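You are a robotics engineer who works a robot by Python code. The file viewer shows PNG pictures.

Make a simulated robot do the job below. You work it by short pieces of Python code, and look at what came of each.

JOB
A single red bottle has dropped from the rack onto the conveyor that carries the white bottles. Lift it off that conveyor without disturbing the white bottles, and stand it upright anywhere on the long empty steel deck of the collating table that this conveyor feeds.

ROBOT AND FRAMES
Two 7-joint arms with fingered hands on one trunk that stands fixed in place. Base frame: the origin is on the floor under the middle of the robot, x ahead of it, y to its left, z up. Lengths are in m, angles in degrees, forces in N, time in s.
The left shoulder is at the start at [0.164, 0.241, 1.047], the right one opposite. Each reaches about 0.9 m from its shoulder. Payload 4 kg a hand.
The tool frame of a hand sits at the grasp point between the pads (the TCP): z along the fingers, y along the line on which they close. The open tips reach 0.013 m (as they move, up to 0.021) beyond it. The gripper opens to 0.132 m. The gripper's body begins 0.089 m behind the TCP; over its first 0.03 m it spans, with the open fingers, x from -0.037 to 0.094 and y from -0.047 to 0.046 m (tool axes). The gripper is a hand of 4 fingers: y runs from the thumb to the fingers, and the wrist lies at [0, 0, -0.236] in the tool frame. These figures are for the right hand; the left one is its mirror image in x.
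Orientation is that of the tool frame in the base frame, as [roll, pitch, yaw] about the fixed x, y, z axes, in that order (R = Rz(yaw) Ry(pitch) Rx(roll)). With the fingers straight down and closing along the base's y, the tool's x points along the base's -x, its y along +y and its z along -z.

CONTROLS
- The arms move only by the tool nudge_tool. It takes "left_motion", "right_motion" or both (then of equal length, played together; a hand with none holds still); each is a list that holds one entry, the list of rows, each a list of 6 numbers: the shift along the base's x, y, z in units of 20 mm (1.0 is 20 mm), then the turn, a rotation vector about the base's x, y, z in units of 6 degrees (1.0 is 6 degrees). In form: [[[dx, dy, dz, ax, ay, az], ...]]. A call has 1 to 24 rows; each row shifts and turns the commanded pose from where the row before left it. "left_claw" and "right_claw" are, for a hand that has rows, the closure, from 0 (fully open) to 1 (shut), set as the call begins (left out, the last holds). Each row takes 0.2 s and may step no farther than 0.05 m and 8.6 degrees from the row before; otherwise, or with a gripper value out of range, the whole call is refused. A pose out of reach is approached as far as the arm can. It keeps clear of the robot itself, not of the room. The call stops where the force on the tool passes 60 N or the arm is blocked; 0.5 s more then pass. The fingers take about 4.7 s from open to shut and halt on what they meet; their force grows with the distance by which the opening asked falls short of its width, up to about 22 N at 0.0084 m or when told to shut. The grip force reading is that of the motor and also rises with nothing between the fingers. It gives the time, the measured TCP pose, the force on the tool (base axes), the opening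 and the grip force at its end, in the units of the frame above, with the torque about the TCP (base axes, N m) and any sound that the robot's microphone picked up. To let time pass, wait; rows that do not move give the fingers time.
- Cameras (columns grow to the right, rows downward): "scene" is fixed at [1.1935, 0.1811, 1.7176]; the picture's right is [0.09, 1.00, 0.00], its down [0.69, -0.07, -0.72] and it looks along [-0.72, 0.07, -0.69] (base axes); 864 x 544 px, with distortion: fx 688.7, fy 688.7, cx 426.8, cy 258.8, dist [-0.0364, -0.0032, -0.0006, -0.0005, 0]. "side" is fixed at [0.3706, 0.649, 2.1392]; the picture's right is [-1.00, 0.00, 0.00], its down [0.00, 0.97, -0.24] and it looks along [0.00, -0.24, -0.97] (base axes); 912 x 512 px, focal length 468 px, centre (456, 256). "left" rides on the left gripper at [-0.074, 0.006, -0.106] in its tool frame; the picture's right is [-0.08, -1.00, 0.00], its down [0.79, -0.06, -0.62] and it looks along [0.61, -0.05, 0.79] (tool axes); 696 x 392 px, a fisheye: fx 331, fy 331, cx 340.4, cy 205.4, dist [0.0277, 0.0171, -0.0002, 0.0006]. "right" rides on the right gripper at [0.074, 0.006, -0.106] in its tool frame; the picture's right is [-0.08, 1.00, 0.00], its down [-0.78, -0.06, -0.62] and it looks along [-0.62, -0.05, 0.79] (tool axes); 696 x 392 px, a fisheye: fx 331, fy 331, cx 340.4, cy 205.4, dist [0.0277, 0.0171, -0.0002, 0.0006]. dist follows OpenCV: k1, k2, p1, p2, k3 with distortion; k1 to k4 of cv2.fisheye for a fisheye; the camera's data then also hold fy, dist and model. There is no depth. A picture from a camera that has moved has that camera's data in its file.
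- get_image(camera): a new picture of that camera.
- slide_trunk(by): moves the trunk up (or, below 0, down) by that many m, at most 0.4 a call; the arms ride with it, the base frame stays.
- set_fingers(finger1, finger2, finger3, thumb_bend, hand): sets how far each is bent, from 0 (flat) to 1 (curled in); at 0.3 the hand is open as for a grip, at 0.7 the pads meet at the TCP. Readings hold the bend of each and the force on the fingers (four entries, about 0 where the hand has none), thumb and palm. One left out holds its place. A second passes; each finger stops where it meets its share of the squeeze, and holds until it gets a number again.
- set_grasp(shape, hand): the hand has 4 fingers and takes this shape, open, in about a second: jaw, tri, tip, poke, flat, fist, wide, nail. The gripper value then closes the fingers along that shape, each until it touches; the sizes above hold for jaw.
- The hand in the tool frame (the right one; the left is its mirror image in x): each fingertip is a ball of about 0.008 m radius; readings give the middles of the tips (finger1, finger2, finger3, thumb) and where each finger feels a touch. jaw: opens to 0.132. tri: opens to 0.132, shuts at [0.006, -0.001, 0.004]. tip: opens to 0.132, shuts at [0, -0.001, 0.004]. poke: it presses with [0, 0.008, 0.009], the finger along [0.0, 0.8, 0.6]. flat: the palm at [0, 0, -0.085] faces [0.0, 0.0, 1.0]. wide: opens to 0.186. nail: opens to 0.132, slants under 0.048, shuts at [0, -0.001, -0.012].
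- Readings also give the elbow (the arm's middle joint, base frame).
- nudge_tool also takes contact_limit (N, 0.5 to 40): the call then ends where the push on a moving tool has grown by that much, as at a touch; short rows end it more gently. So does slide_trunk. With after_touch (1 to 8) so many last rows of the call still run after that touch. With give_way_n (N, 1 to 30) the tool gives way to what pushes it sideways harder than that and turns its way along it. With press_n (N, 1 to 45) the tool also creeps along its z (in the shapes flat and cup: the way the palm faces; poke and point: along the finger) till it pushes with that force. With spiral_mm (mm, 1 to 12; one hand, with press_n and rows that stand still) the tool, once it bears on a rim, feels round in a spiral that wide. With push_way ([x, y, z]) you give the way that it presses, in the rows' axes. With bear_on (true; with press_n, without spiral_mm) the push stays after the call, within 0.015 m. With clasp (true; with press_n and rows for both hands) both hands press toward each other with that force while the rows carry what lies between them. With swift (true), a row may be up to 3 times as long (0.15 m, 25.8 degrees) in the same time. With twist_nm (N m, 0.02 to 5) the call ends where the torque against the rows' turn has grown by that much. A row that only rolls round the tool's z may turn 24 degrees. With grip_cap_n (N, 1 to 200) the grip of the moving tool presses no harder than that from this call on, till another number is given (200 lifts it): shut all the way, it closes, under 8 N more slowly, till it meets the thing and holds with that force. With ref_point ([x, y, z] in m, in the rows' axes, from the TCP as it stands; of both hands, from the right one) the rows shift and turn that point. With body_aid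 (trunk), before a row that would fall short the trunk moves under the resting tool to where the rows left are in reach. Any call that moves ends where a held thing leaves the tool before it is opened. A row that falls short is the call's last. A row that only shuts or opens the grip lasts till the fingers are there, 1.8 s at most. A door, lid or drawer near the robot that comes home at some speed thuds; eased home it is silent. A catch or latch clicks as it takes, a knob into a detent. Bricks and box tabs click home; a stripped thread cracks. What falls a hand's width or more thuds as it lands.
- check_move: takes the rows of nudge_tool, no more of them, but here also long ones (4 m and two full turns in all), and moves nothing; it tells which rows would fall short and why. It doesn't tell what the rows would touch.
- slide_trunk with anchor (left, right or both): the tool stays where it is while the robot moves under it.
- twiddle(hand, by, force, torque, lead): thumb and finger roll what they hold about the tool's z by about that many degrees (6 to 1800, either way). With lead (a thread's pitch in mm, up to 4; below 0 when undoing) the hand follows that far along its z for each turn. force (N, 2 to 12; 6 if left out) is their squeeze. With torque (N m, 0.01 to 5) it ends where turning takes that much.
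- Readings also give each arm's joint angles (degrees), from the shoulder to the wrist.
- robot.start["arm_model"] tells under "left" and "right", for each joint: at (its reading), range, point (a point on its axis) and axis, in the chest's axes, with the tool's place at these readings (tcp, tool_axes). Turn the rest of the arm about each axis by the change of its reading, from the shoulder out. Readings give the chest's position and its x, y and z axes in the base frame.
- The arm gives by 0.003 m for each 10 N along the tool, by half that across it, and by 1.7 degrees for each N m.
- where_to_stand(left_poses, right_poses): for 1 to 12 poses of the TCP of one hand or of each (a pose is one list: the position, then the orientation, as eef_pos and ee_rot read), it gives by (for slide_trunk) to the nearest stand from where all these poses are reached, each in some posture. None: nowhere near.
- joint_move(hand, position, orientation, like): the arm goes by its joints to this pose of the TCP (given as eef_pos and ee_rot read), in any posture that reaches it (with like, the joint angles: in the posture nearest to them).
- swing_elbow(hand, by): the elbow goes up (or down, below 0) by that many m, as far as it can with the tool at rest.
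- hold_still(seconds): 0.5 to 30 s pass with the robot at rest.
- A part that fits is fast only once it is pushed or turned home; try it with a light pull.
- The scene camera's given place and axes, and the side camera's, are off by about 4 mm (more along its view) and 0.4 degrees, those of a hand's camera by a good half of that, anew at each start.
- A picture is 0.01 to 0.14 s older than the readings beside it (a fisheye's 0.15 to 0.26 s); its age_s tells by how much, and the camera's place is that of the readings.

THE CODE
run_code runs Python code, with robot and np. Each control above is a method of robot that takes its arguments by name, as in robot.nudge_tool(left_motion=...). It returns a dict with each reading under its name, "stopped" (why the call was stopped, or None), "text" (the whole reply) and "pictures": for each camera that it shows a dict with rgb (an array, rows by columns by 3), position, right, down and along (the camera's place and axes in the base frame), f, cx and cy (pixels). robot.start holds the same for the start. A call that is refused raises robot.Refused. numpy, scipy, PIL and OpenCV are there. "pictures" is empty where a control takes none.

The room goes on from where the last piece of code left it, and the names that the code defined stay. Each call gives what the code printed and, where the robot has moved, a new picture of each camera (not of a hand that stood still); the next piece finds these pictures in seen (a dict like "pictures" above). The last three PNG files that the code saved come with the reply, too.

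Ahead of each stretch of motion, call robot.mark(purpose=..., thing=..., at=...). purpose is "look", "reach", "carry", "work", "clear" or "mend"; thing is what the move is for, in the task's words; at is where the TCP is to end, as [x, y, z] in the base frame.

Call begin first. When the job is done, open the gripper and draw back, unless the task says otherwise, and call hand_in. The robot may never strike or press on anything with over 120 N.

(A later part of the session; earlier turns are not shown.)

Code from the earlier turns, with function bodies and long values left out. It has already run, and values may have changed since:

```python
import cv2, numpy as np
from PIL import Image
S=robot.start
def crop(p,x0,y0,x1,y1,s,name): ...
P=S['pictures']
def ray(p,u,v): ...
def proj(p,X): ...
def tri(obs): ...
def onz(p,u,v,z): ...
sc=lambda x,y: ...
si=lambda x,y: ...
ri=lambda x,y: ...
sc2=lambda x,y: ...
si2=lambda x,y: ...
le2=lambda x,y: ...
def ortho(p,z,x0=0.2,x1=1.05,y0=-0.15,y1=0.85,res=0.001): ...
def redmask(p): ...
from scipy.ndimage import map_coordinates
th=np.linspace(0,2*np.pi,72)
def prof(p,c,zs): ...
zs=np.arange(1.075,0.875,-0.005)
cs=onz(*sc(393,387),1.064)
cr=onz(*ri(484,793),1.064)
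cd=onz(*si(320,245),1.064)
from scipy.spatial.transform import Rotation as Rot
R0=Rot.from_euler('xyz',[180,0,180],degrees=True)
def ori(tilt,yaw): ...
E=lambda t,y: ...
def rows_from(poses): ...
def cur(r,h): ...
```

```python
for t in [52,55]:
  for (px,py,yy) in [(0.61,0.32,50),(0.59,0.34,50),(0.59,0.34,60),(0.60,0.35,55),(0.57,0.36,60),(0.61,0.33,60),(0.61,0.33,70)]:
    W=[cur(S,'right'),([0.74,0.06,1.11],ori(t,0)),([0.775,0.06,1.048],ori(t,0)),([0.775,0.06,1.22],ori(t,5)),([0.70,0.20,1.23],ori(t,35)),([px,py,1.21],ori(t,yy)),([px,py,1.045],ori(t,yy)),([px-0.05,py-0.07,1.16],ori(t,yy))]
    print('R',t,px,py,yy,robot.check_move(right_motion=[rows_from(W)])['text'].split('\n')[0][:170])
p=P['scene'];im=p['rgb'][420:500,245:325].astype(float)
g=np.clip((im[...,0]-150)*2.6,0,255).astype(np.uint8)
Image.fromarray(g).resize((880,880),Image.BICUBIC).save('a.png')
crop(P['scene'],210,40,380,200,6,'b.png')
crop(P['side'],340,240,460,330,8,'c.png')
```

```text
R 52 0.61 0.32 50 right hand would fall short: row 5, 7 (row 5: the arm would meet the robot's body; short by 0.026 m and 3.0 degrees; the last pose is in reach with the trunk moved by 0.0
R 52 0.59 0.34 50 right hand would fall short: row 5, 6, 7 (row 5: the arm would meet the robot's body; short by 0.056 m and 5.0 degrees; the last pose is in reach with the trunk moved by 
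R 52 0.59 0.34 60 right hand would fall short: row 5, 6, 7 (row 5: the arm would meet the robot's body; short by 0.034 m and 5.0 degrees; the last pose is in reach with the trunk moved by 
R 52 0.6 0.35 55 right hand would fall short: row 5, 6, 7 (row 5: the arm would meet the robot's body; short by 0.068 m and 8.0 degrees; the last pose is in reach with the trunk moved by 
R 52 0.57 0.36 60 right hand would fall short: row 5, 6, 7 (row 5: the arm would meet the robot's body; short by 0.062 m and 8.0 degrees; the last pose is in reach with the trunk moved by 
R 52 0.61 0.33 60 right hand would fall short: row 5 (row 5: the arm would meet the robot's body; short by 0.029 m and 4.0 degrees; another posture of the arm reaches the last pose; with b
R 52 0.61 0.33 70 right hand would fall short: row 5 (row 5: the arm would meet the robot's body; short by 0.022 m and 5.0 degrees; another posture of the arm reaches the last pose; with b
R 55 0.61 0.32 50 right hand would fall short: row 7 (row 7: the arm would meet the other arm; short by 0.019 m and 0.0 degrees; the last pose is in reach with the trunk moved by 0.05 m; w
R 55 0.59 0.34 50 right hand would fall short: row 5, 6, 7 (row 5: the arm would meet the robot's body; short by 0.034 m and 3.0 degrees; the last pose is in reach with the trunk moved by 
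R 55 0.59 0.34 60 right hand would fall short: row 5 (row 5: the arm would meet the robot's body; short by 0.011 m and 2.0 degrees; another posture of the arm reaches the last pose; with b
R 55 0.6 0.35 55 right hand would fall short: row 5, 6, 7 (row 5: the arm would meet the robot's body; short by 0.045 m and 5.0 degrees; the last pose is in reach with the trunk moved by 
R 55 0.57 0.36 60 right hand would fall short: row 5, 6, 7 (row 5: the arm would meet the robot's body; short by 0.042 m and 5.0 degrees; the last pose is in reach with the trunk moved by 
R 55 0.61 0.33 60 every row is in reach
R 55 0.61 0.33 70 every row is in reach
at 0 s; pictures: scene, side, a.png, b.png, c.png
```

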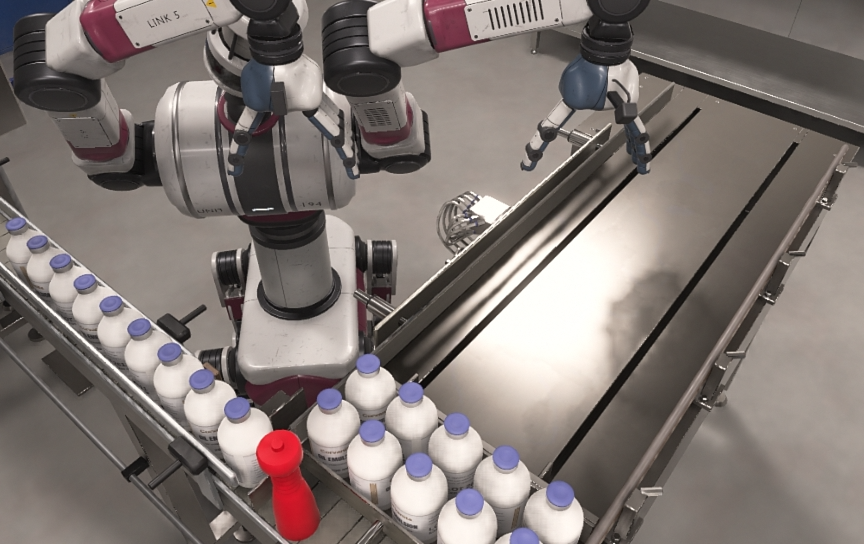

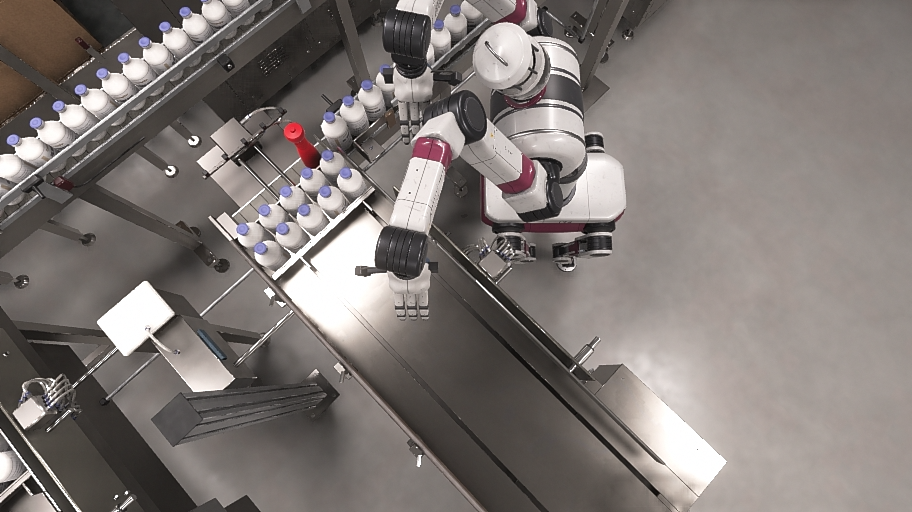

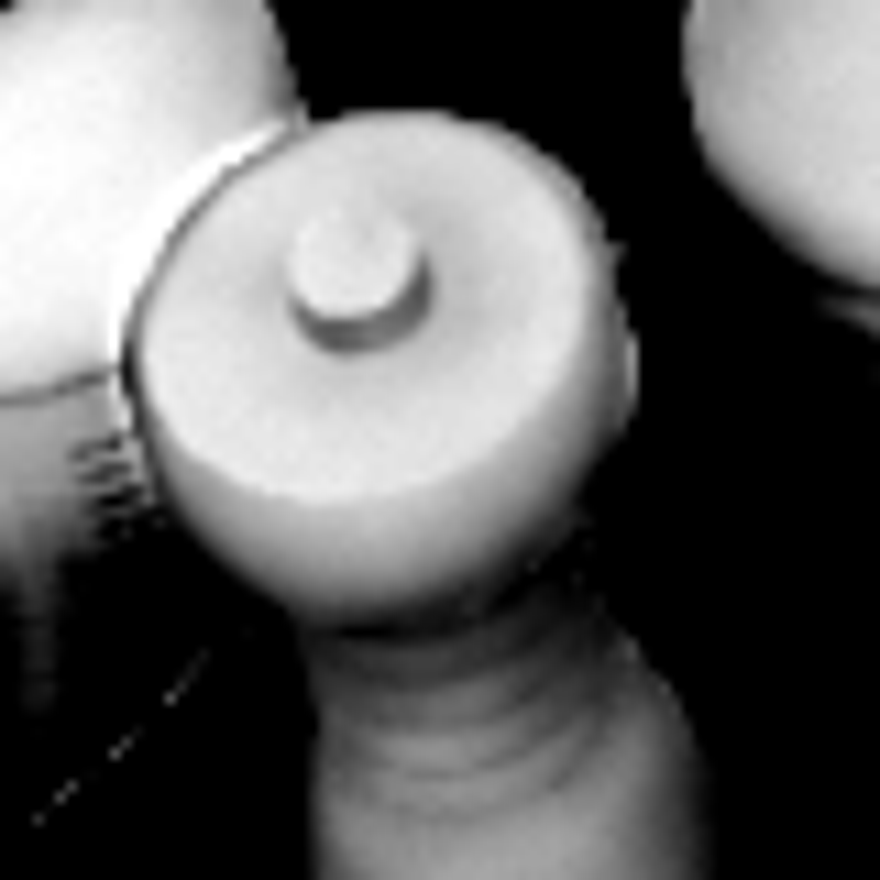

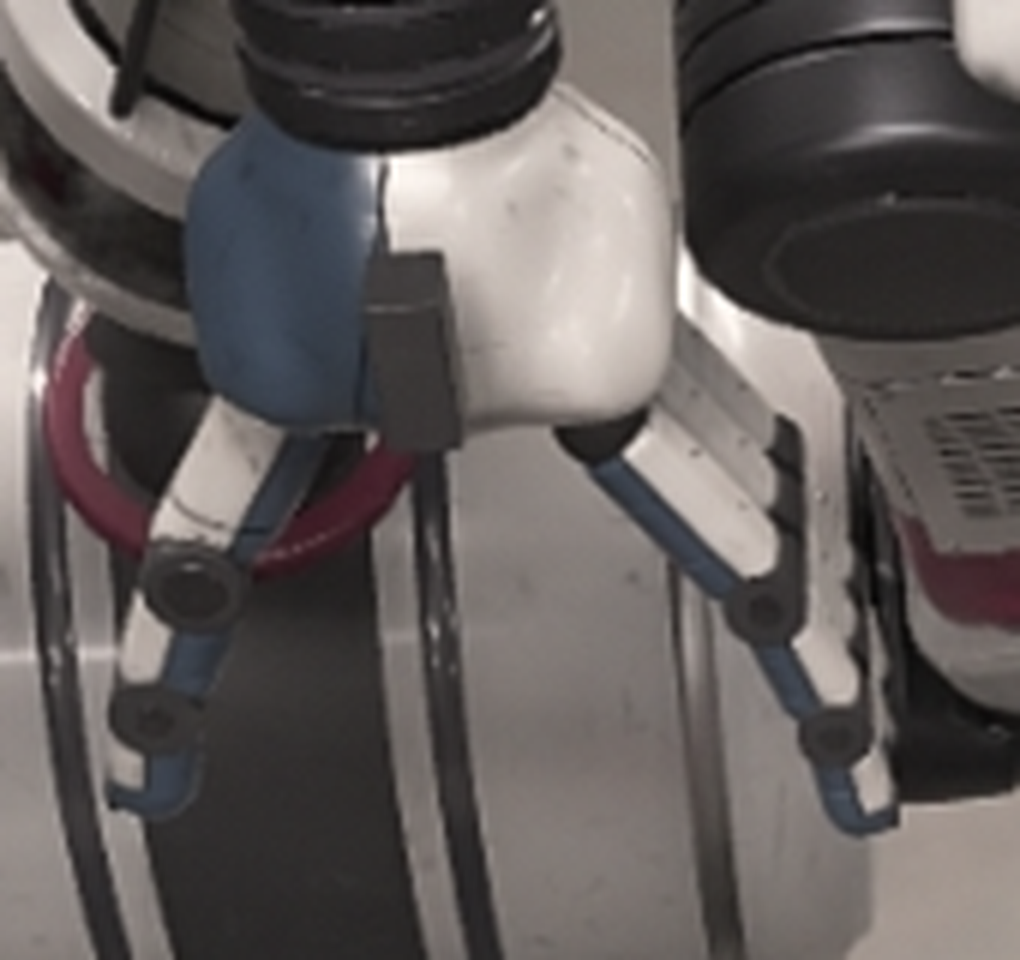

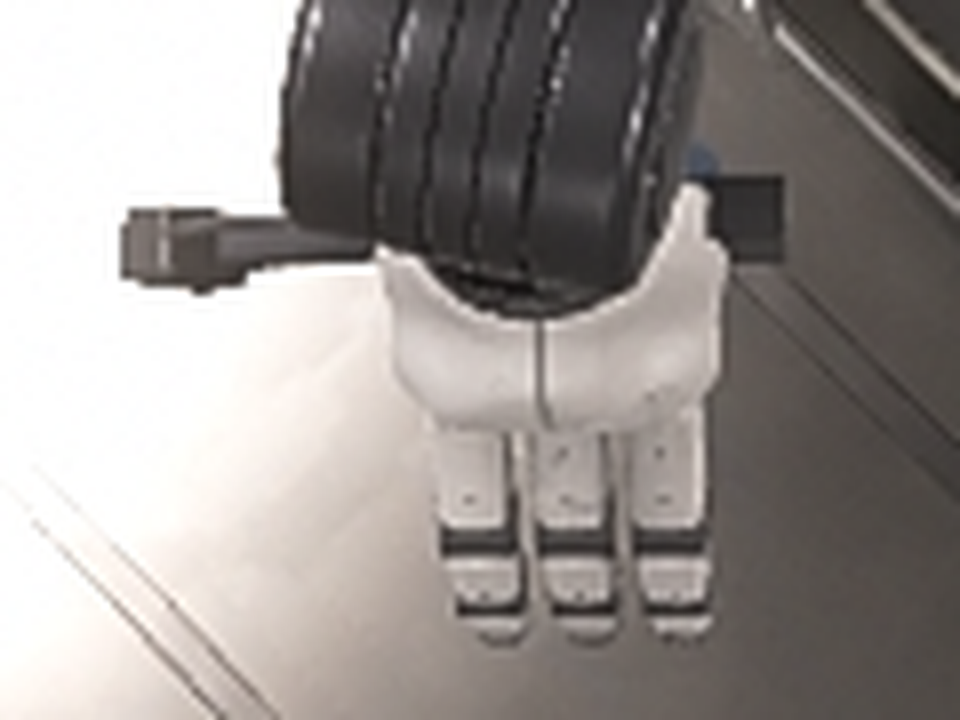

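```python
from scipy.spatial.transform import Slerp
def ease(n,a=0.3):
    t=(np.arange(n)+.5)/n; v=np.minimum(1,np.minimum(t,1-t)/a); s=np.r_[0,np.cumsum(v)]; return np.clip(s/s[-1],0,1)
def line(a,b,n,acc=0.3):
    sl=Slerp([0,1],Rot.concatenate([a[1],b[1]]))
    return [(np.array(a[0])*(1-s)+np.array(b[0])*s,sl(s)) for s in ease(n,acc)]
pre=(np.array([0.735,0.060,1.115]),ori(55,0))
rows=rows_from(line(cur(S,'right'),pre,13))
ck=robot.check_move(right_motion=[rows])['text'];print(ck)
if 'every row' in ck:
    robot.mark(purpose='reach',thing='red bottle',at=[0.775,0.060,1.047])
    r=robot.nudge_tool(right_motion=[rows],right_claw=0.35);print(r['text'])
```

```text
every row is in reach
right fingertips at the last pose, as now bent (base frame): [[0.725, 0.133, 1.094], [0.738, 0.133, 1.113], [0.751, 0.133, 1.132], [0.737, -0.016, 1.114]]
time: 3.1
left_eef_pos: [0.4538, 0.47, 1.1901]
left_ee_rot: [180.0, 0.1, 180.0]
left_force: [-0.1, 0.0, 0.0]
left_ft_torque: [0.01, 0.0, 0.0]
left_grip_width: 0.1317
left_grasp_force: 0.0
left_shape: jaw
left_bend: [0.3, 0.3, 0.3, 0.3]
left_finger forces: [0.1, 0.0, 0.0, 0.0, 0.0, 0.0]
left_fingertips: [[-0.0232, 0.0738, 0.0055], [-0.0001, 0.0742, 0.0054], [0.0236, 0.0739, 0.0045], [0.0001, -0.0762, 0.0032]]
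left_joint angles: [169.7, -14.9, -89.6, 84.7, 38.8, -105.7, 12.8]
left_elbow: [0.3685, 0.1813, 1.3179]
right_eef_pos: [0.7347, 0.0595, 1.1145]
right_ee_rot: [-179.8, 54.9, -179.9]
right_force: [-0.6, -0.3, 0.5]
right_ft_torque: [0.01, -0.01, -0.01]
right_grip_width: 0.0849
right_grasp_force: 0.0
right_shape: jaw
right_bend: [0.44, 0.44, 0.44, 0.44]
right_finger forces: [0.1, 0.0, 0.0, 0.0, 0.1, 0.0]
right_fingertips: [[0.0233, 0.0494, 0.005], [0.0008, 0.0496, 0.0051], [-0.0234, 0.0501, 0.0051], [0.0005, -0.0521, 0.0044]]
right_joint angles: [155.5, 5.0, 77.1, 86.4, -105.7, -75.3, -4.8]
right_elbow: [0.4387, -0.2411, 1.2591]
right joints allow a turn about the tool's z of: [210.0, -170.0]
trunk travel left (down, up): [-0.067, 0.284]
chest position: [0.1465, -0.0007, 1.0558]
chest axes: [[0.8937, 0.0, -0.4487], [0.0, 1.0, 0.0], [0.4487, 0.0, 0.8937]]
at 3 s; pictures: scene, right, side
```

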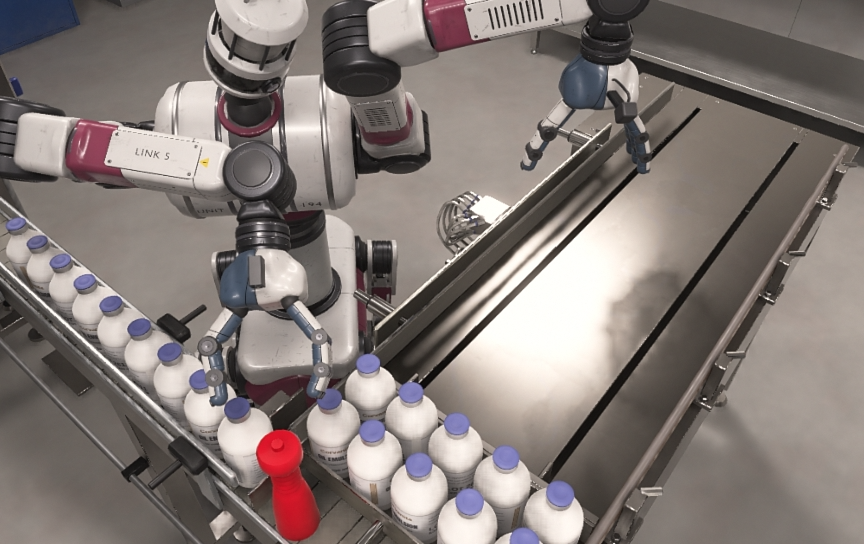

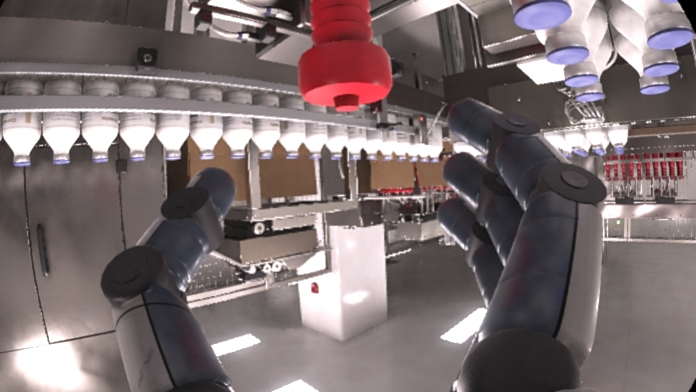

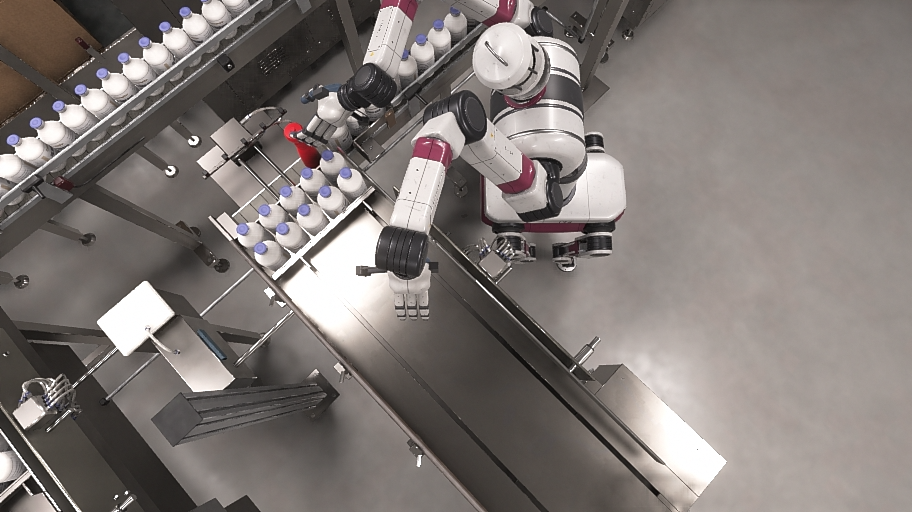

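```python
Q=dict(seen);p=Q['right'];print(p['position'],p['along'])
crop(p,280,0,410,130,7,'a.png')
print('nub',tri([sc(386,367),si(316,237),ri(483,815),(p,347,109)]))
print('nub hand only',tri([ri(483,815),(p,347,109)]))
m=redmask(p)
def onx(p,u,v,x):
    o,d=ray(p,u,v);return (o+d*(x-o[0])/d[0]).round(4)
for v in range(2,114,5):
    us=np.where(m[v,280:410])[0]+280
    if len(us):
        a=onx(p,us.min()-.5,v,0.784);b=onx(p,us.max()+.5,v,0.784);print(v,a,b,round((a[1]+b[1])/2,4),round(b[1]-a[1],4))
print('w2',tri([sc(862,300),si(399,496),ri(908,577),(p,543,17)]))
```

```text
[0.6055 0.0642 1.1146] [ 0.9976 -0.0477  0.051 ]
nub (array([0.7837, 0.0605, 1.0711]), [0.0021, 0.0032, 0.0023, 0.002])
nub hand only (array([0.7807, 0.0627, 1.0721]), [0.0002, 0.0002])
2 [0.784  0.0448 1.0021] [0.784  0.0795 1.0052] 0.0622 0.0347
7 [0.784  0.044  1.0056] [0.784  0.0798 1.0088] 0.0619 0.0358
12 [0.784  0.0439 1.0091] [0.784  0.0801 1.0123] 0.062 0.0362
17 [0.784  0.045  1.0127] [0.784  0.0798 1.0157] 0.0624 0.0348
22 [0.784  0.0443 1.0161] [0.784  0.0795 1.0191] 0.0619 0.0352
27 [0.784  0.0447 1.0195] [0.784  0.0786 1.0224] 0.0616 0.0339
32 [0.784  0.0446 1.0228] [0.784  0.0795 1.0257] 0.062 0.0349
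37 [0.784  0.045  1.0262] [0.784  0.0787 1.029 ] 0.0618 0.0337
42 [0.784  0.0455 1.0295] [0.784  0.079  1.0322] 0.0622 0.0335
47 [0.784  0.0448 1.0326] [0.784  0.0844 1.0356] 0.0646 0.0396
52 [0.784  0.0406 1.0354] [0.784  0.0863 1.0389] 0.0635 0.0457
57 [0.784  0.0382 1.0383] [0.784  0.0872 1.042 ] 0.0627 0.049
62 [0.784  0.037  1.0412] [0.784  0.0875 1.0451] 0.0622 0.0505
67 [0.784  0.0363 1.0443] [0.784  0.0878 1.0482] 0.062 0.0515
72 [0.784  0.0367 1.0474] [0.784  0.0892 1.0513] 0.063 0.0525
77 [0.784  0.0366 1.0504] [0.784  0.0884 1.0542] 0.0625 0.0518
82 [0.784  0.0365 1.0534] [0.784  0.0892 1.0572] 0.0628 0.0527
87 [0.784  0.0364 1.0564] [0.784  0.0884 1.0601] 0.0624 0.052
92 [0.784  0.0374 1.0594] [0.784 0.087 1.063] 0.0622 0.0496
97 [0.784  0.0389 1.0625] [0.784  0.0851 1.0658] 0.062 0.0462
102 [0.784  0.041  1.0656] [0.784  0.0811 1.0685] 0.0611 0.0401
107 [0.784  0.0552 1.0697] [0.784  0.0808 1.0713] 0.068 0.0256
w2 (array([0.7504, 0.1621, 1.033 ]), [0.0037, 0.0045, 0.0023, 0.005])
at 3 s; pictures: a.png
```

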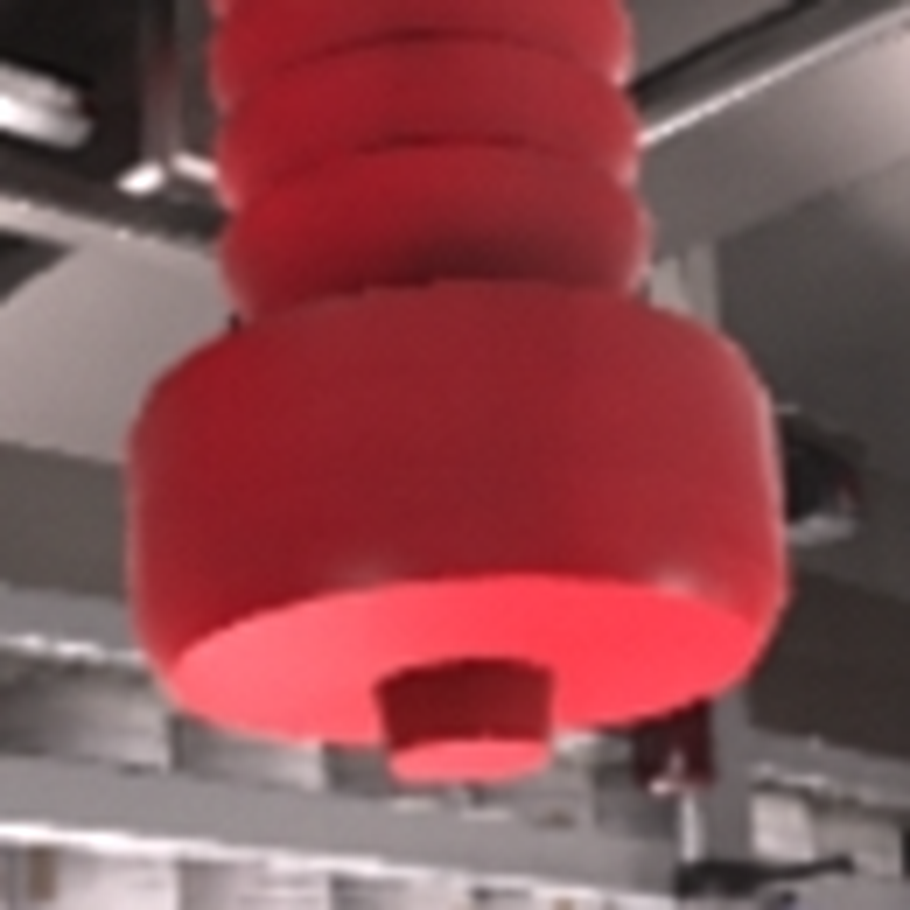

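```python
def tips(r):
    p0,R=cur(r,'right');return p0+R.apply(np.array(r['right_fingertips']))
def overlay(p,pts,rad,box,s,name):
    x0,y0,x1,y1=box
    im=cv2.resize(np.ascontiguousarray(p['rgb'][y0:y1,x0:x1]),None,fx=s,fy=s,interpolation=cv2.INTER_CUBIC)
    for X in pts:
        u,v=proj(p,X)[0];rr=rad/np.linalg.norm(X-p['position'])*p['f']*s
        cv2.circle(im,(int((u-x0+.5)*s),int((v-y0+.5)*s)),int(rr),(0,255,0),1)
    Image.fromarray(im).save(name)
overlay(Q['right'],tips(r),0.008,(150,60,550,280),3,'a.png')
overlay(Q['scene'],tips(r),0.008,(185,330,345,470),7,'b.png')
G=(np.array([0.782,0.0625,1.034]),ori(53,-7))
W=[cur(r,'right'),G,([0.78,0.0625,1.205],ori(53,-7)),([0.70,0.20,1.215],ori(54,35)),([0.615,0.33,1.195],ori(55,62)),([0.615,0.33,1.03],ori(53,62)),([0.585,0.275,1.13],ori(53,62))]
print(robot.check_move(right_motion=[rows_from(W)])['text'])
```

```text
every row is in reach
right fingertips at the last pose, as now bent (base frame): [[0.536, 0.29, 1.11], [0.542, 0.302, 1.128], [0.549, 0.314, 1.147], [0.632, 0.253, 1.129]]
at 3 s; pictures: scene, side, a.png, b.png
```

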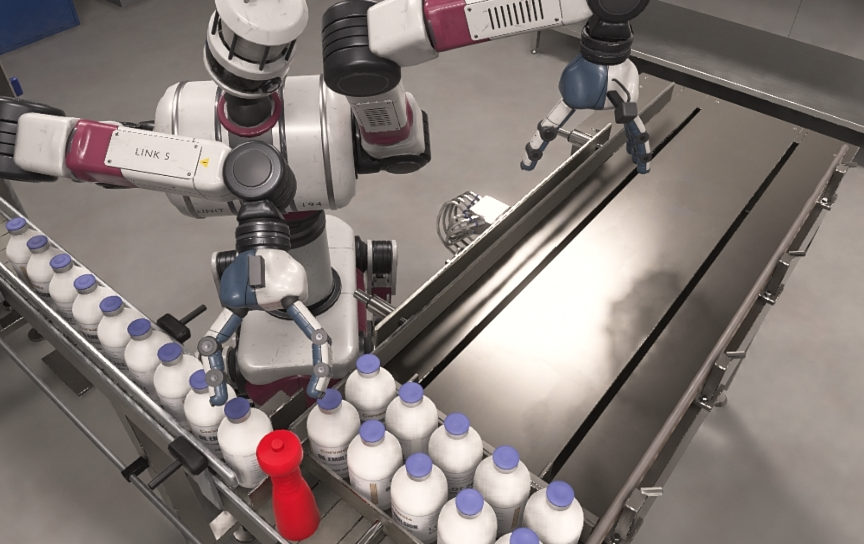

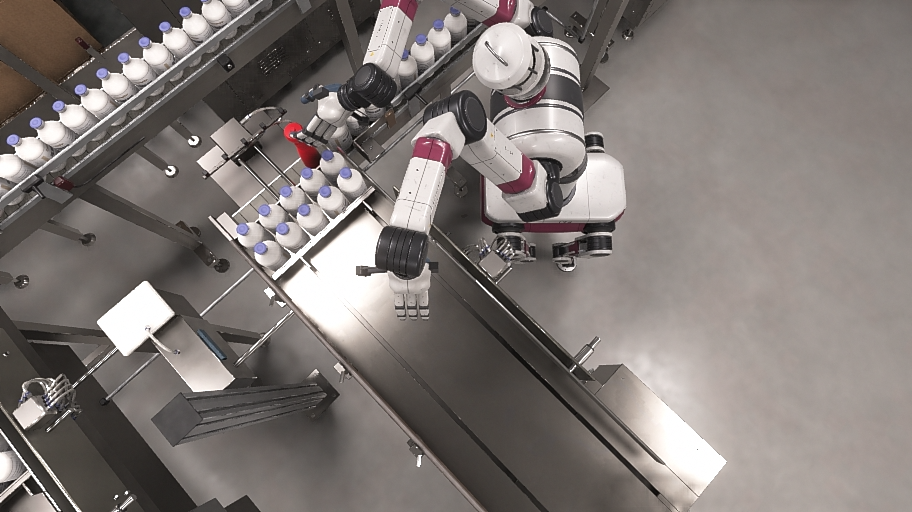

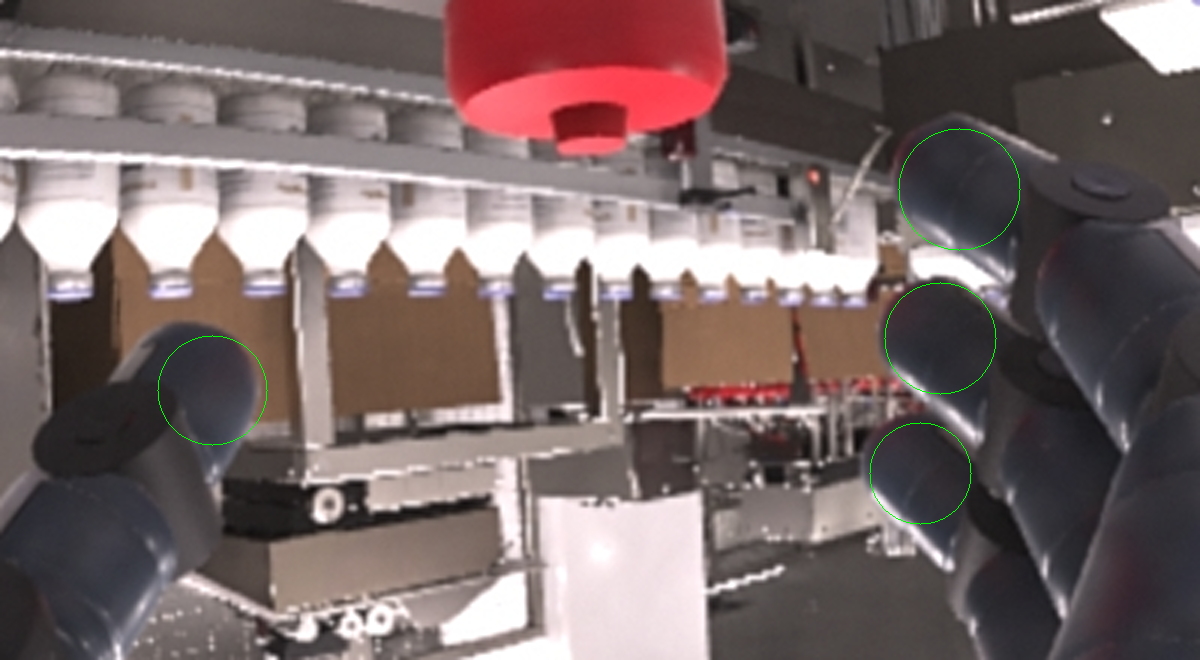

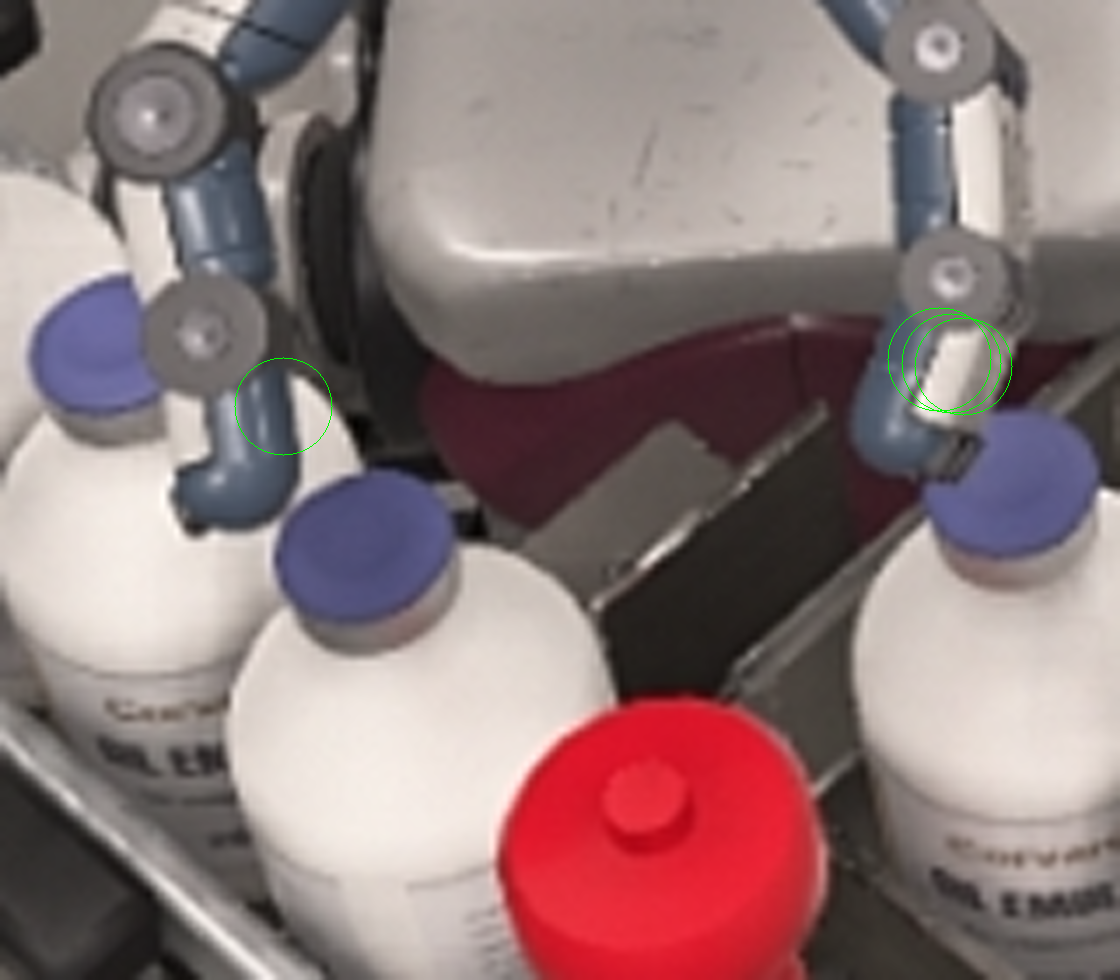

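```python
def tipsh(r,h):
    p0,R=cur(r,h);return p0+R.apply(np.array(r[h+'_fingertips']))
overlay(P['scene'],np.r_[tipsh(S,'right'),tipsh(S,'left')],0.008,(210,110,670,200),4,'a.png')
overlay(Q['side'],tips(r),0.008,(270,70,370,170),9,'b.png')
overlay(P['side'],np.r_[tipsh(S,'right'),tipsh(S,'left')],0.008,(370,100,450,330),5,'c.png')
```

```text
at 3 s; pictures: a.png, b.png, c.png
```

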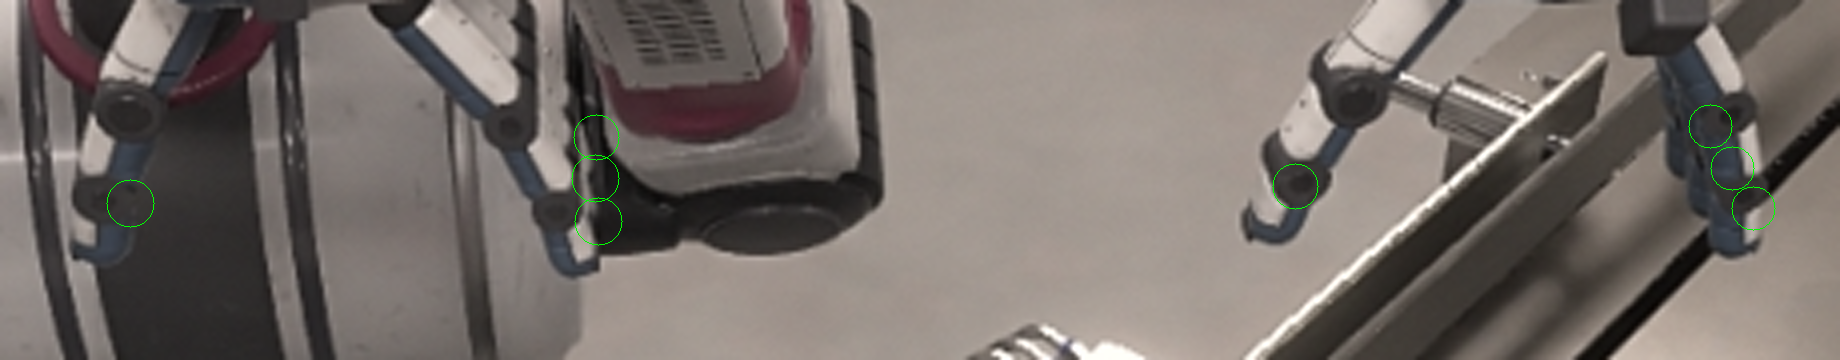

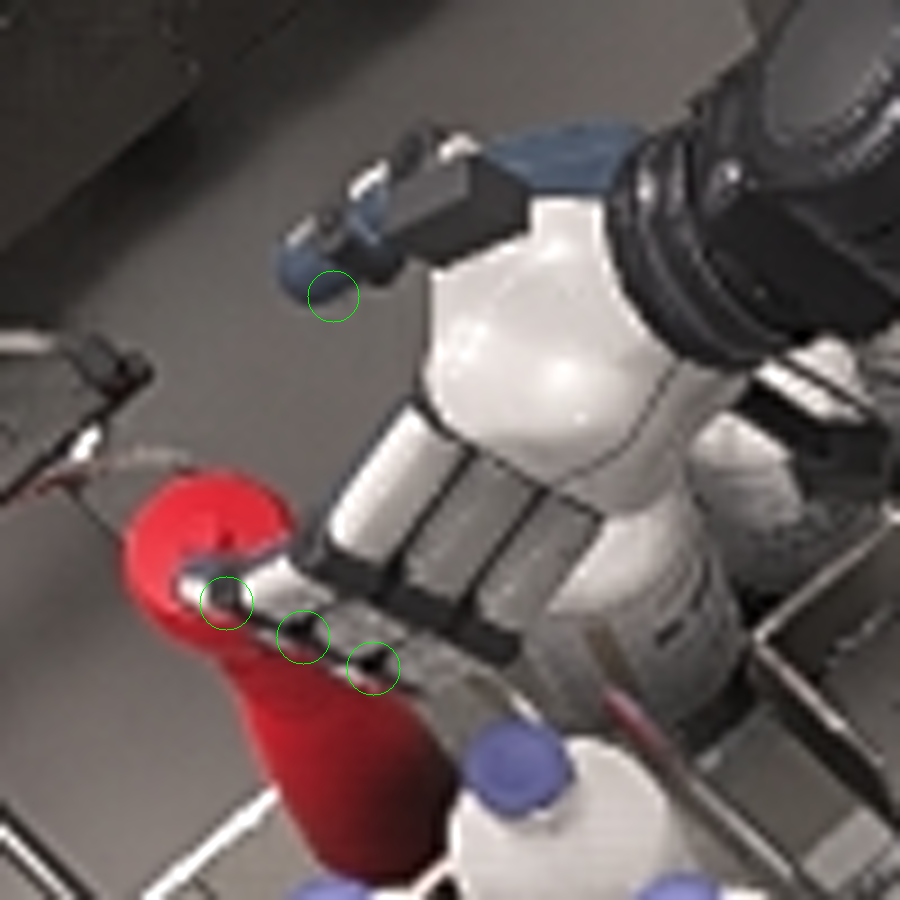

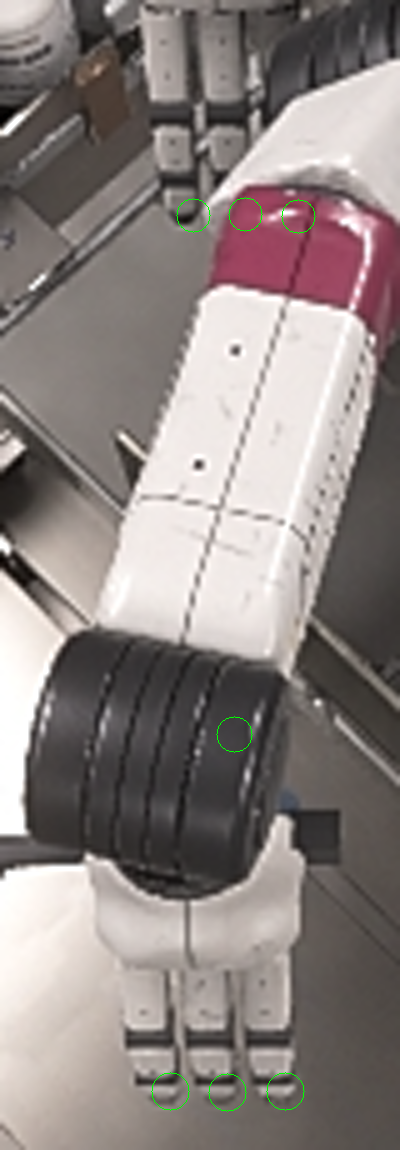

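```python
from scipy.optimize import least_squares
def px(box,s,x,y): return (box[0]+(x+.5)/s-.5,box[1]+(y+.5)/s-.5)
tR0,tL0,tR1=tipsh(S,'right'),tipsh(S,'left'),tips(r)
known=[('scene',P['scene'],tR0[3],px((210,110),4,107,241)),('scene',P['scene'],tR0[2],px((210,110),4,572,254)),
('scene',P['scene'],tL0[3],px((210,110),4,1273,221)),('scene',P['scene'],tL0[0],px((210,110),4,1731,235)),
('scene',Q['scene'],tR1[3],px((185,330),7,248,478)),('scene',Q['scene'],tR1[2],px((185,330),7,903,425)),
('side',Q['side'],tR1[3],px((270,70),9,307,274)),('side',Q['side'],tR1[2],px((270,70),9,199,581)),
('side',P['side'],tL0[1],px((370,100),5,217,1085)),('side',P['side'],tR0[2],px((370,100),5,181,207)),
('right',Q['right'],tR1[3],px((150,60),3,203,382)),('right',Q['right'],tR1[0],px((150,60),3,953,183)),('right',Q['right'],tR1[1],px((150,60),3,935,334)),('right',Q['right'],tR1[2],px((150,60),3,914,468))]
feat={'nub':[('scene',)+sc(386,367),('side',)+si(316,237),('right',)+ri(483,820),('right',Q['right'],346.5,108.4)],
'top':[('scene',)+sc(393,387),('side',)+si(320,245),('right',)+ri(484,793),('right',Q['right'],346,94)],
'wc':[('scene',)+sc(185,185),('side',)+si(533,158),('right',)+ri(185,483)],
'w1':[('scene',)+sc(648,141),('side',)+si(524,390),('right',)+ri(698,453)],
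'w2':[('scene',)+sc(862,300),('side',)+si(399,496),('right',)+ri(908,579),('right',Q['right'],543,17)],
'rc':[('scene',)+sc2(72,538),('left',)+le2(1218,75),('side',)+si2(408,115)],
'rc2':[('scene',)+sc2(541,128),('left',)+le2(418,605),('side',)+si2(811,501)],
's1':[('scene',)+sc2(716,97),('side',)+si2(937,731)],'s2':[('scene',)+sc2(912,167),('left',)+le2(108,500)]}
cams=['scene','side','right','left'];names=list(feat)
def adj(p,c):
    A=np.stack([p['right'],p['down'],p['along']],1);B=A@Rot.from_rotvec(c[3:]).as_matrix()
    q=dict(p);q['position']=p['position']+A@c[:3];q['right'],q['down'],q['along']=B.T;return q
sig={'scene':[.004,.004,.008]+[.007]*3,'side':[.004,.004,.008]+[.007]*3,'right':[.0023,.0023,.004]+[.004]*3,'left':[.0023,.0023,.004]+[.004]*3}
def res(x):
    C={k:x[6*i:6*i+6] for i,k in enumerate(cams)};o=[C[k]/sig[k] for k in cams]
    for k,p,X,uv in known:o.append((proj(adj(p,C[k]),X)[0]-uv)/(2 if k=='right' else 1))
    for i,n in enumerate(names):
        for k,p,u,v in feat[n]:o.append((proj(adj(p,C[k]),x[24+3*i:27+3*i])[0]-[u,v])/1.0)
    return np.concatenate(o)
x0=np.r_[np.zeros(24),np.concatenate([tri([f[1:] for f in feat[n]])[0] for n in names])]
so=least_squares(res,x0,x_scale=0.01,diff_step=None);C={k:so.x[6*i:6*i+6] for i,k in enumerate(cams)}
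sd=np.sqrt(np.diag(np.linalg.inv(so.jac.T@so.jac)))
print(np.sqrt(np.mean(so.fun**2)),np.abs(so.fun).max());print({k:v.round(4) for k,v in C.items()})
for i,n in enumerate(names):print(n,so.x[24+3*i:27+3*i].round(4),sd[24+3*i:27+3*i].round(4))
for z in [0.88,0.89,0.9,0.91]:
    out=[]
    for k,pts in zip(['scene','side','left']*2,([sc2(170,648),sc2(400,412),sc2(716,97)],[si2(600,397),si2(937,731)],[le2(385,488),le2(660,262),le2(1000,8)],[sc2(425,822),sc2(700,455),sc2(912,167)],[si2(320,353),si2(650,700)],[le2(410,0),le2(260,205),le2(108,500)])):
        W=np.array([onz(adj(q[0],C[k]),*q[1:],z) for q in pts]); a=np.polyfit(W[:,1],W[:,0],1); out.append(float(round(np.polyval(a,0.55)+.55,4)))
    print(z,out)
```

```text
0.36981960752199644 1.2612312760532518
{'scene': array([ 0.0022, -0.0032, -0.    ,  0.0082,  0.0046,  0.0058]), 'side': array([ 0.0009,  0.0004,  0.0024, -0.0033,  0.0033,  0.0008]), 'right': array([ 0.0014,  0.0012,  0.0016,  0.0049, -0.0004,  0.0012]), 'left': array([-0.0002,  0.0007,  0.0006, -0.0011, -0.0008,  0.0003])}
nub [0.7754 0.0638 1.074 ] [0.0012 0.0006 0.0007]
top [0.7757 0.064  1.0662] [0.0012 0.0006 0.0007]
wc [0.697  0.0066 1.0367] [0.0013 0.001  0.0015]
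w1 [0.6951 0.116  1.0368] [0.0012 0.0009 0.0014]
w2 [0.7443 0.1644 1.0357] [0.001  0.0008 0.0009]
rc [0.5316 0.1765 0.9684] [0.002  0.0014 0.0028]
rc2 [0.0303 0.6757 0.9677] [0.0048 0.0026 0.0044]
s1 [-0.1252  0.9462  0.8962] [0.0069 0.0045 0.0066]
s2 [0.0265 1.1099 0.8909] [0.0138 0.0129 0.0104]
0.88 [0.8103, 0.8182, 0.809, 1.1321, 1.1346, 1.1413]
0.89 [0.817, 0.8197, 0.8137, 1.135, 1.1337, 1.1379]
0.9 [0.8237, 0.8214, 0.8183, 1.138, 1.1328, 1.1346]
0.91 [0.8304, 0.8229, 0.823, 1.1408, 1.1318, 1.1312]
at 3 s; pictures: none, as the robot has not moved
```

```python
G=(np.array([0.7755,0.0658,1.038]),ori(53,-7))
rows=rows_from(line(pre,G,8))
robot.mark(purpose='reach',thing='red bottle',at=[float(a) for a in G[0]])
r=robot.nudge_tool(right_motion=[rows],right_claw=0.42)
def show(r):
    print('stopped',r['stopped']);print('\n'.join(l for l in r['text'].split('\n') if not l.startswith('left_') and not l.startswith('chest axes')))
show(r);print(tips(r))
```

```text
stopped None
time: 5.1
right_eef_pos: [0.7757, 0.0647, 1.04]
right_ee_rot: [-179.8, 52.9, 172.9]
right_force: [-0.2, 0.8, 0.1]
right_ft_torque: [-0.01, 0.01, -0.01]
right_grip_width: 0.0767
right_grasp_force: 0.1
right_shape: jaw
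right_bend: [0.47, 0.47, 0.47, 0.47]
right_finger forces: [0.0, 0.0, 0.1, 0.0, 0.0, 0.1]
right_fingertips: [[0.0231, 0.0463, 0.0046], [-0.0008, 0.0461, 0.0052], [-0.0227, 0.0459, 0.0045], [-0.0003, -0.0478, 0.004]]
right_joint angles: [148.2, -1.9, 71.3, 77.3, -108.4, -74.7, 0.5]
right_elbow: [0.4643, -0.2011, 1.2158]
right joints allow a turn about the tool's z of: [200.0, -170.0]
trunk travel left (down, up): [-0.067, 0.284]
chest position: [0.1461, -0.0006, 1.0562]
[[0.77136212 0.11188162 1.01870358]
 [0.78611759 0.10984008 1.03740434]
 [0.79864755 0.1080803  1.05529409]
 [0.77300353 0.01685272 1.03792711]]
at 5 s; pictures: scene, right, side
```

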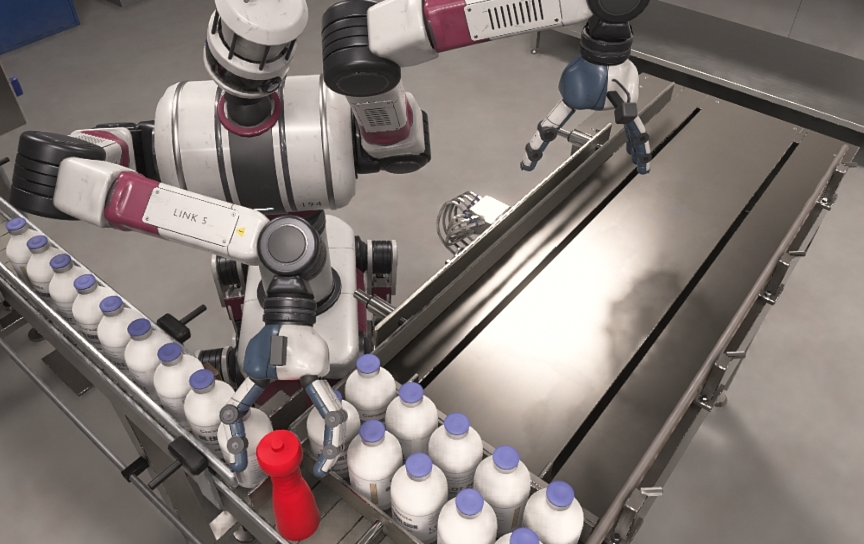

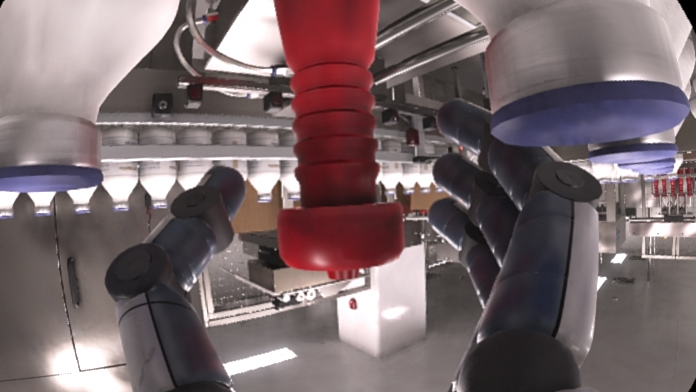

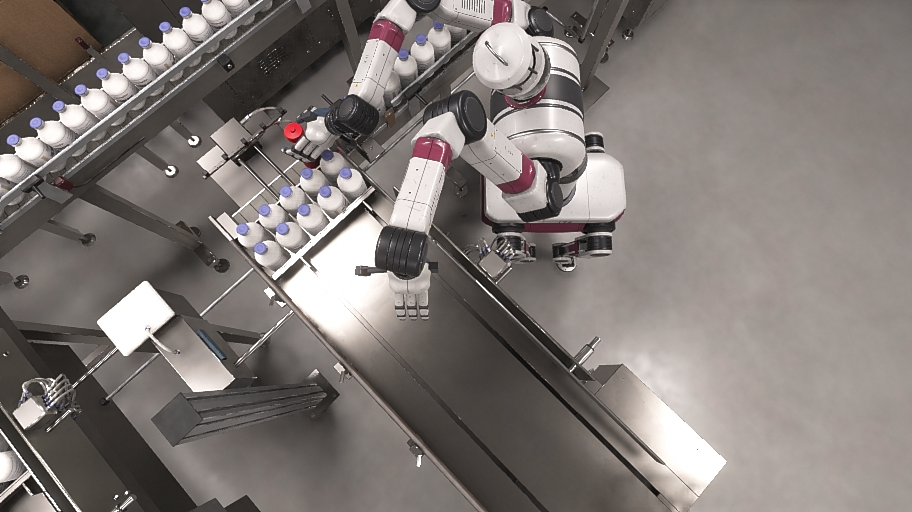

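```python
Q2=dict(seen);p=adj(Q2['right'],C['right']);print(Q2['right']['position'])
print('nub',tri([(adj(Q['right'],C['right']),346.5,108.4),(p,343,277)]))
print('cap bottom near',onx(p,340,205,0.754),'neck',onx(p,297,180,0.776),onx(p,378,175,0.776))
print(proj(p,tips(r)))
g=robot.get_image(camera='right');print(g['text'][:600])
```

```text
[0.6485 0.0862 1.0445]
nub (array([0.7736, 0.0643, 1.0746]), [0.0007, 0.0007])
cap bottom near [0.754  0.0689 1.0468] neck [0.776  0.0484 1.0362] [0.776  0.0804 1.0365]
[[458.29267971 121.03220714]
 [451.02535147 174.47837531]
 [445.02915892 216.86208054]
 [223.96783219 189.87727726]]
taken
at 5 s; pictures: none, as the robot has not moved
```

```python
robot.mark(purpose='reach',thing='red bottle',at=[0.7745,0.066,1.036])
rows=[[-0.05,0.03,-0.14,0,0,0]]+[[0]*6]*9
r=robot.nudge_tool(right_motion=[rows],right_claw=1.0,grip_cap_n=14)
show(r);print(tips(r))
```

```text
stopped None
time: 7.6
right_eef_pos: [0.7739, 0.0666, 1.0374]
right_ee_rot: [-179.8, 52.9, 172.9]
right_force: [0.1, 0.0, 0.2]
right_mean force: [0.15, -0.04, 0.0]
right_ft_torque: [0.02, 0.01, -0.03]
right_grip_width: 0.0287
right_grasp_force: 9.5
right_shape: jaw
right_bend: [0.65, 0.62, 0.6, 0.6]
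right_finger forces: [1.2, 0.1, 0.2, 0.1, 1.5, 0.0]
right_fingertips: [[0.0231, 0.0158, 0.0057], [-0.0001, 0.0198, 0.0057], [-0.0228, 0.0245, 0.0049], [0.0007, -0.0272, 0.0042]]
right_touch: [[0.0206, 0.0097, 0.0091], -, -, [-0.0024, -0.0215, -0.0022]]
right_joint angles: [148.1, -2.0, 71.1, 77.7, -108.6, -74.6, 1.0]
right_elbow: [0.4604, -0.1995, 1.2174]
right joints allow a turn about the tool's z of: [200.0, -170.0]
trunk travel left (down, up): [-0.067, 0.284]
chest position: [0.1461, -0.0007, 1.0562]
[[0.76657817 0.08341393 1.01550428]
 [0.78097074 0.08565212 1.0339998 ]
 [0.79451964 0.08870362 1.05257763]
 [0.77336624 0.03924169 1.03436551]]
at 8 s; pictures: scene, right, side
```

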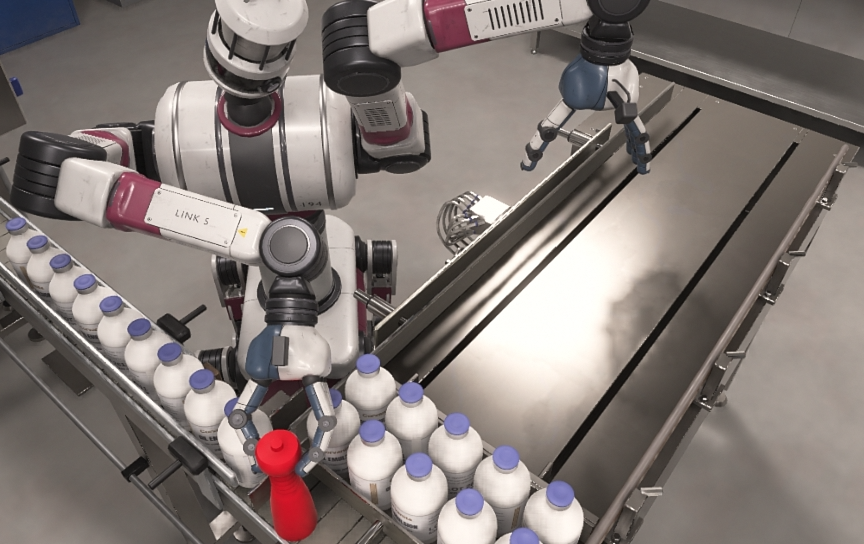

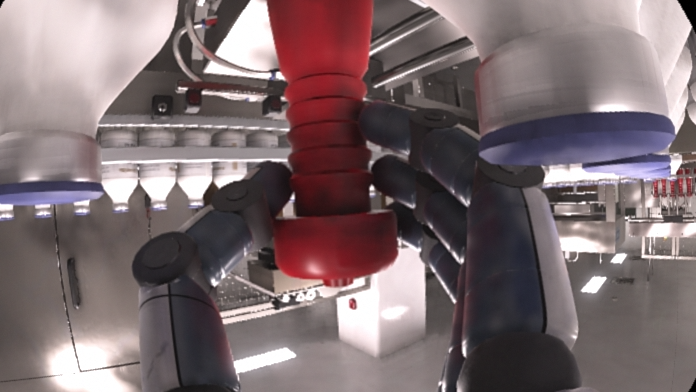

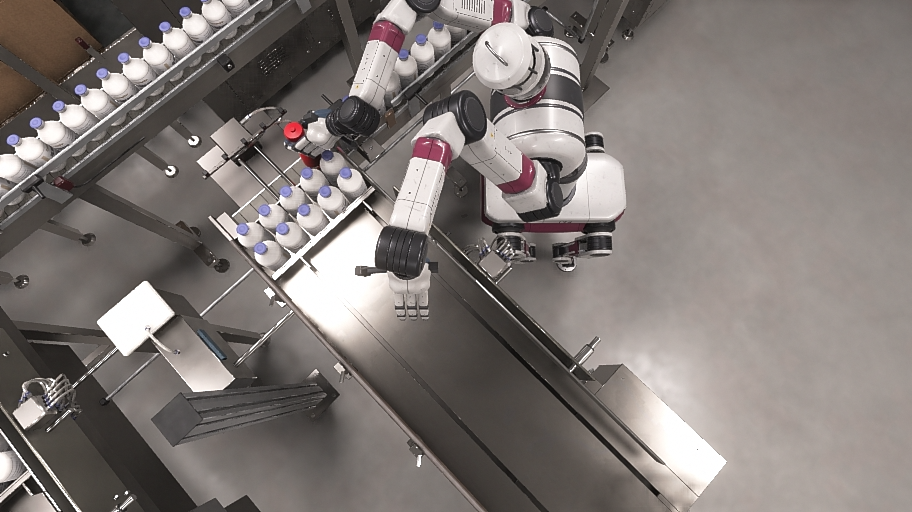

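```python
r=robot.hold_still(seconds=0.5);show(r);print(tips(r))
```

```text
stopped None
time: 8.1
right_eef_pos: [0.7738, 0.0665, 1.0374]
right_ee_rot: [-179.8, 52.9, 172.9]
right_force: [0.7, 0.3, 0.4]
right_mean force: [0.1, -0.24, 0.54]
right_ft_torque: [0.01, 0.03, -0.05]
right_grip_width: 0.0276
right_grasp_force: 10.0
right_shape: jaw
right_bend: [0.66, 0.63, 0.6, 0.61]
right_finger forces: [2.7, 3.8, 3.1, 0.1, 9.9, 0.0]
right_fingertips: [[0.0223, 0.0154, 0.0055], [0.0002, 0.0202, 0.0056], [-0.0226, 0.025, 0.0044], [0.0001, -0.0246, 0.0025]]
right_touch: [[0.0201, 0.0111, 0.0079], [-0.0003, 0.0139, 0.0047], [-0.0212, 0.0193, 0.0029], [-0.0002, -0.0183, 0.0016]]
right_joint angles: [148.1, -2.0, 71.1, 77.7, -108.5, -74.6, 1.0]
right_elbow: [0.4604, -0.1995, 1.2174]
trunk travel left (down, up): [-0.067, 0.284]
chest position: [0.1461, -0.0007, 1.0562]
[[0.76674828 0.0828779  1.01626383]
 [0.7806626  0.08598149 1.03382001]
 [0.79396759 0.08916555 1.05271866]
 [0.77260918 0.04184959 1.03586403]]
at 8 s; pictures: scene, side
```

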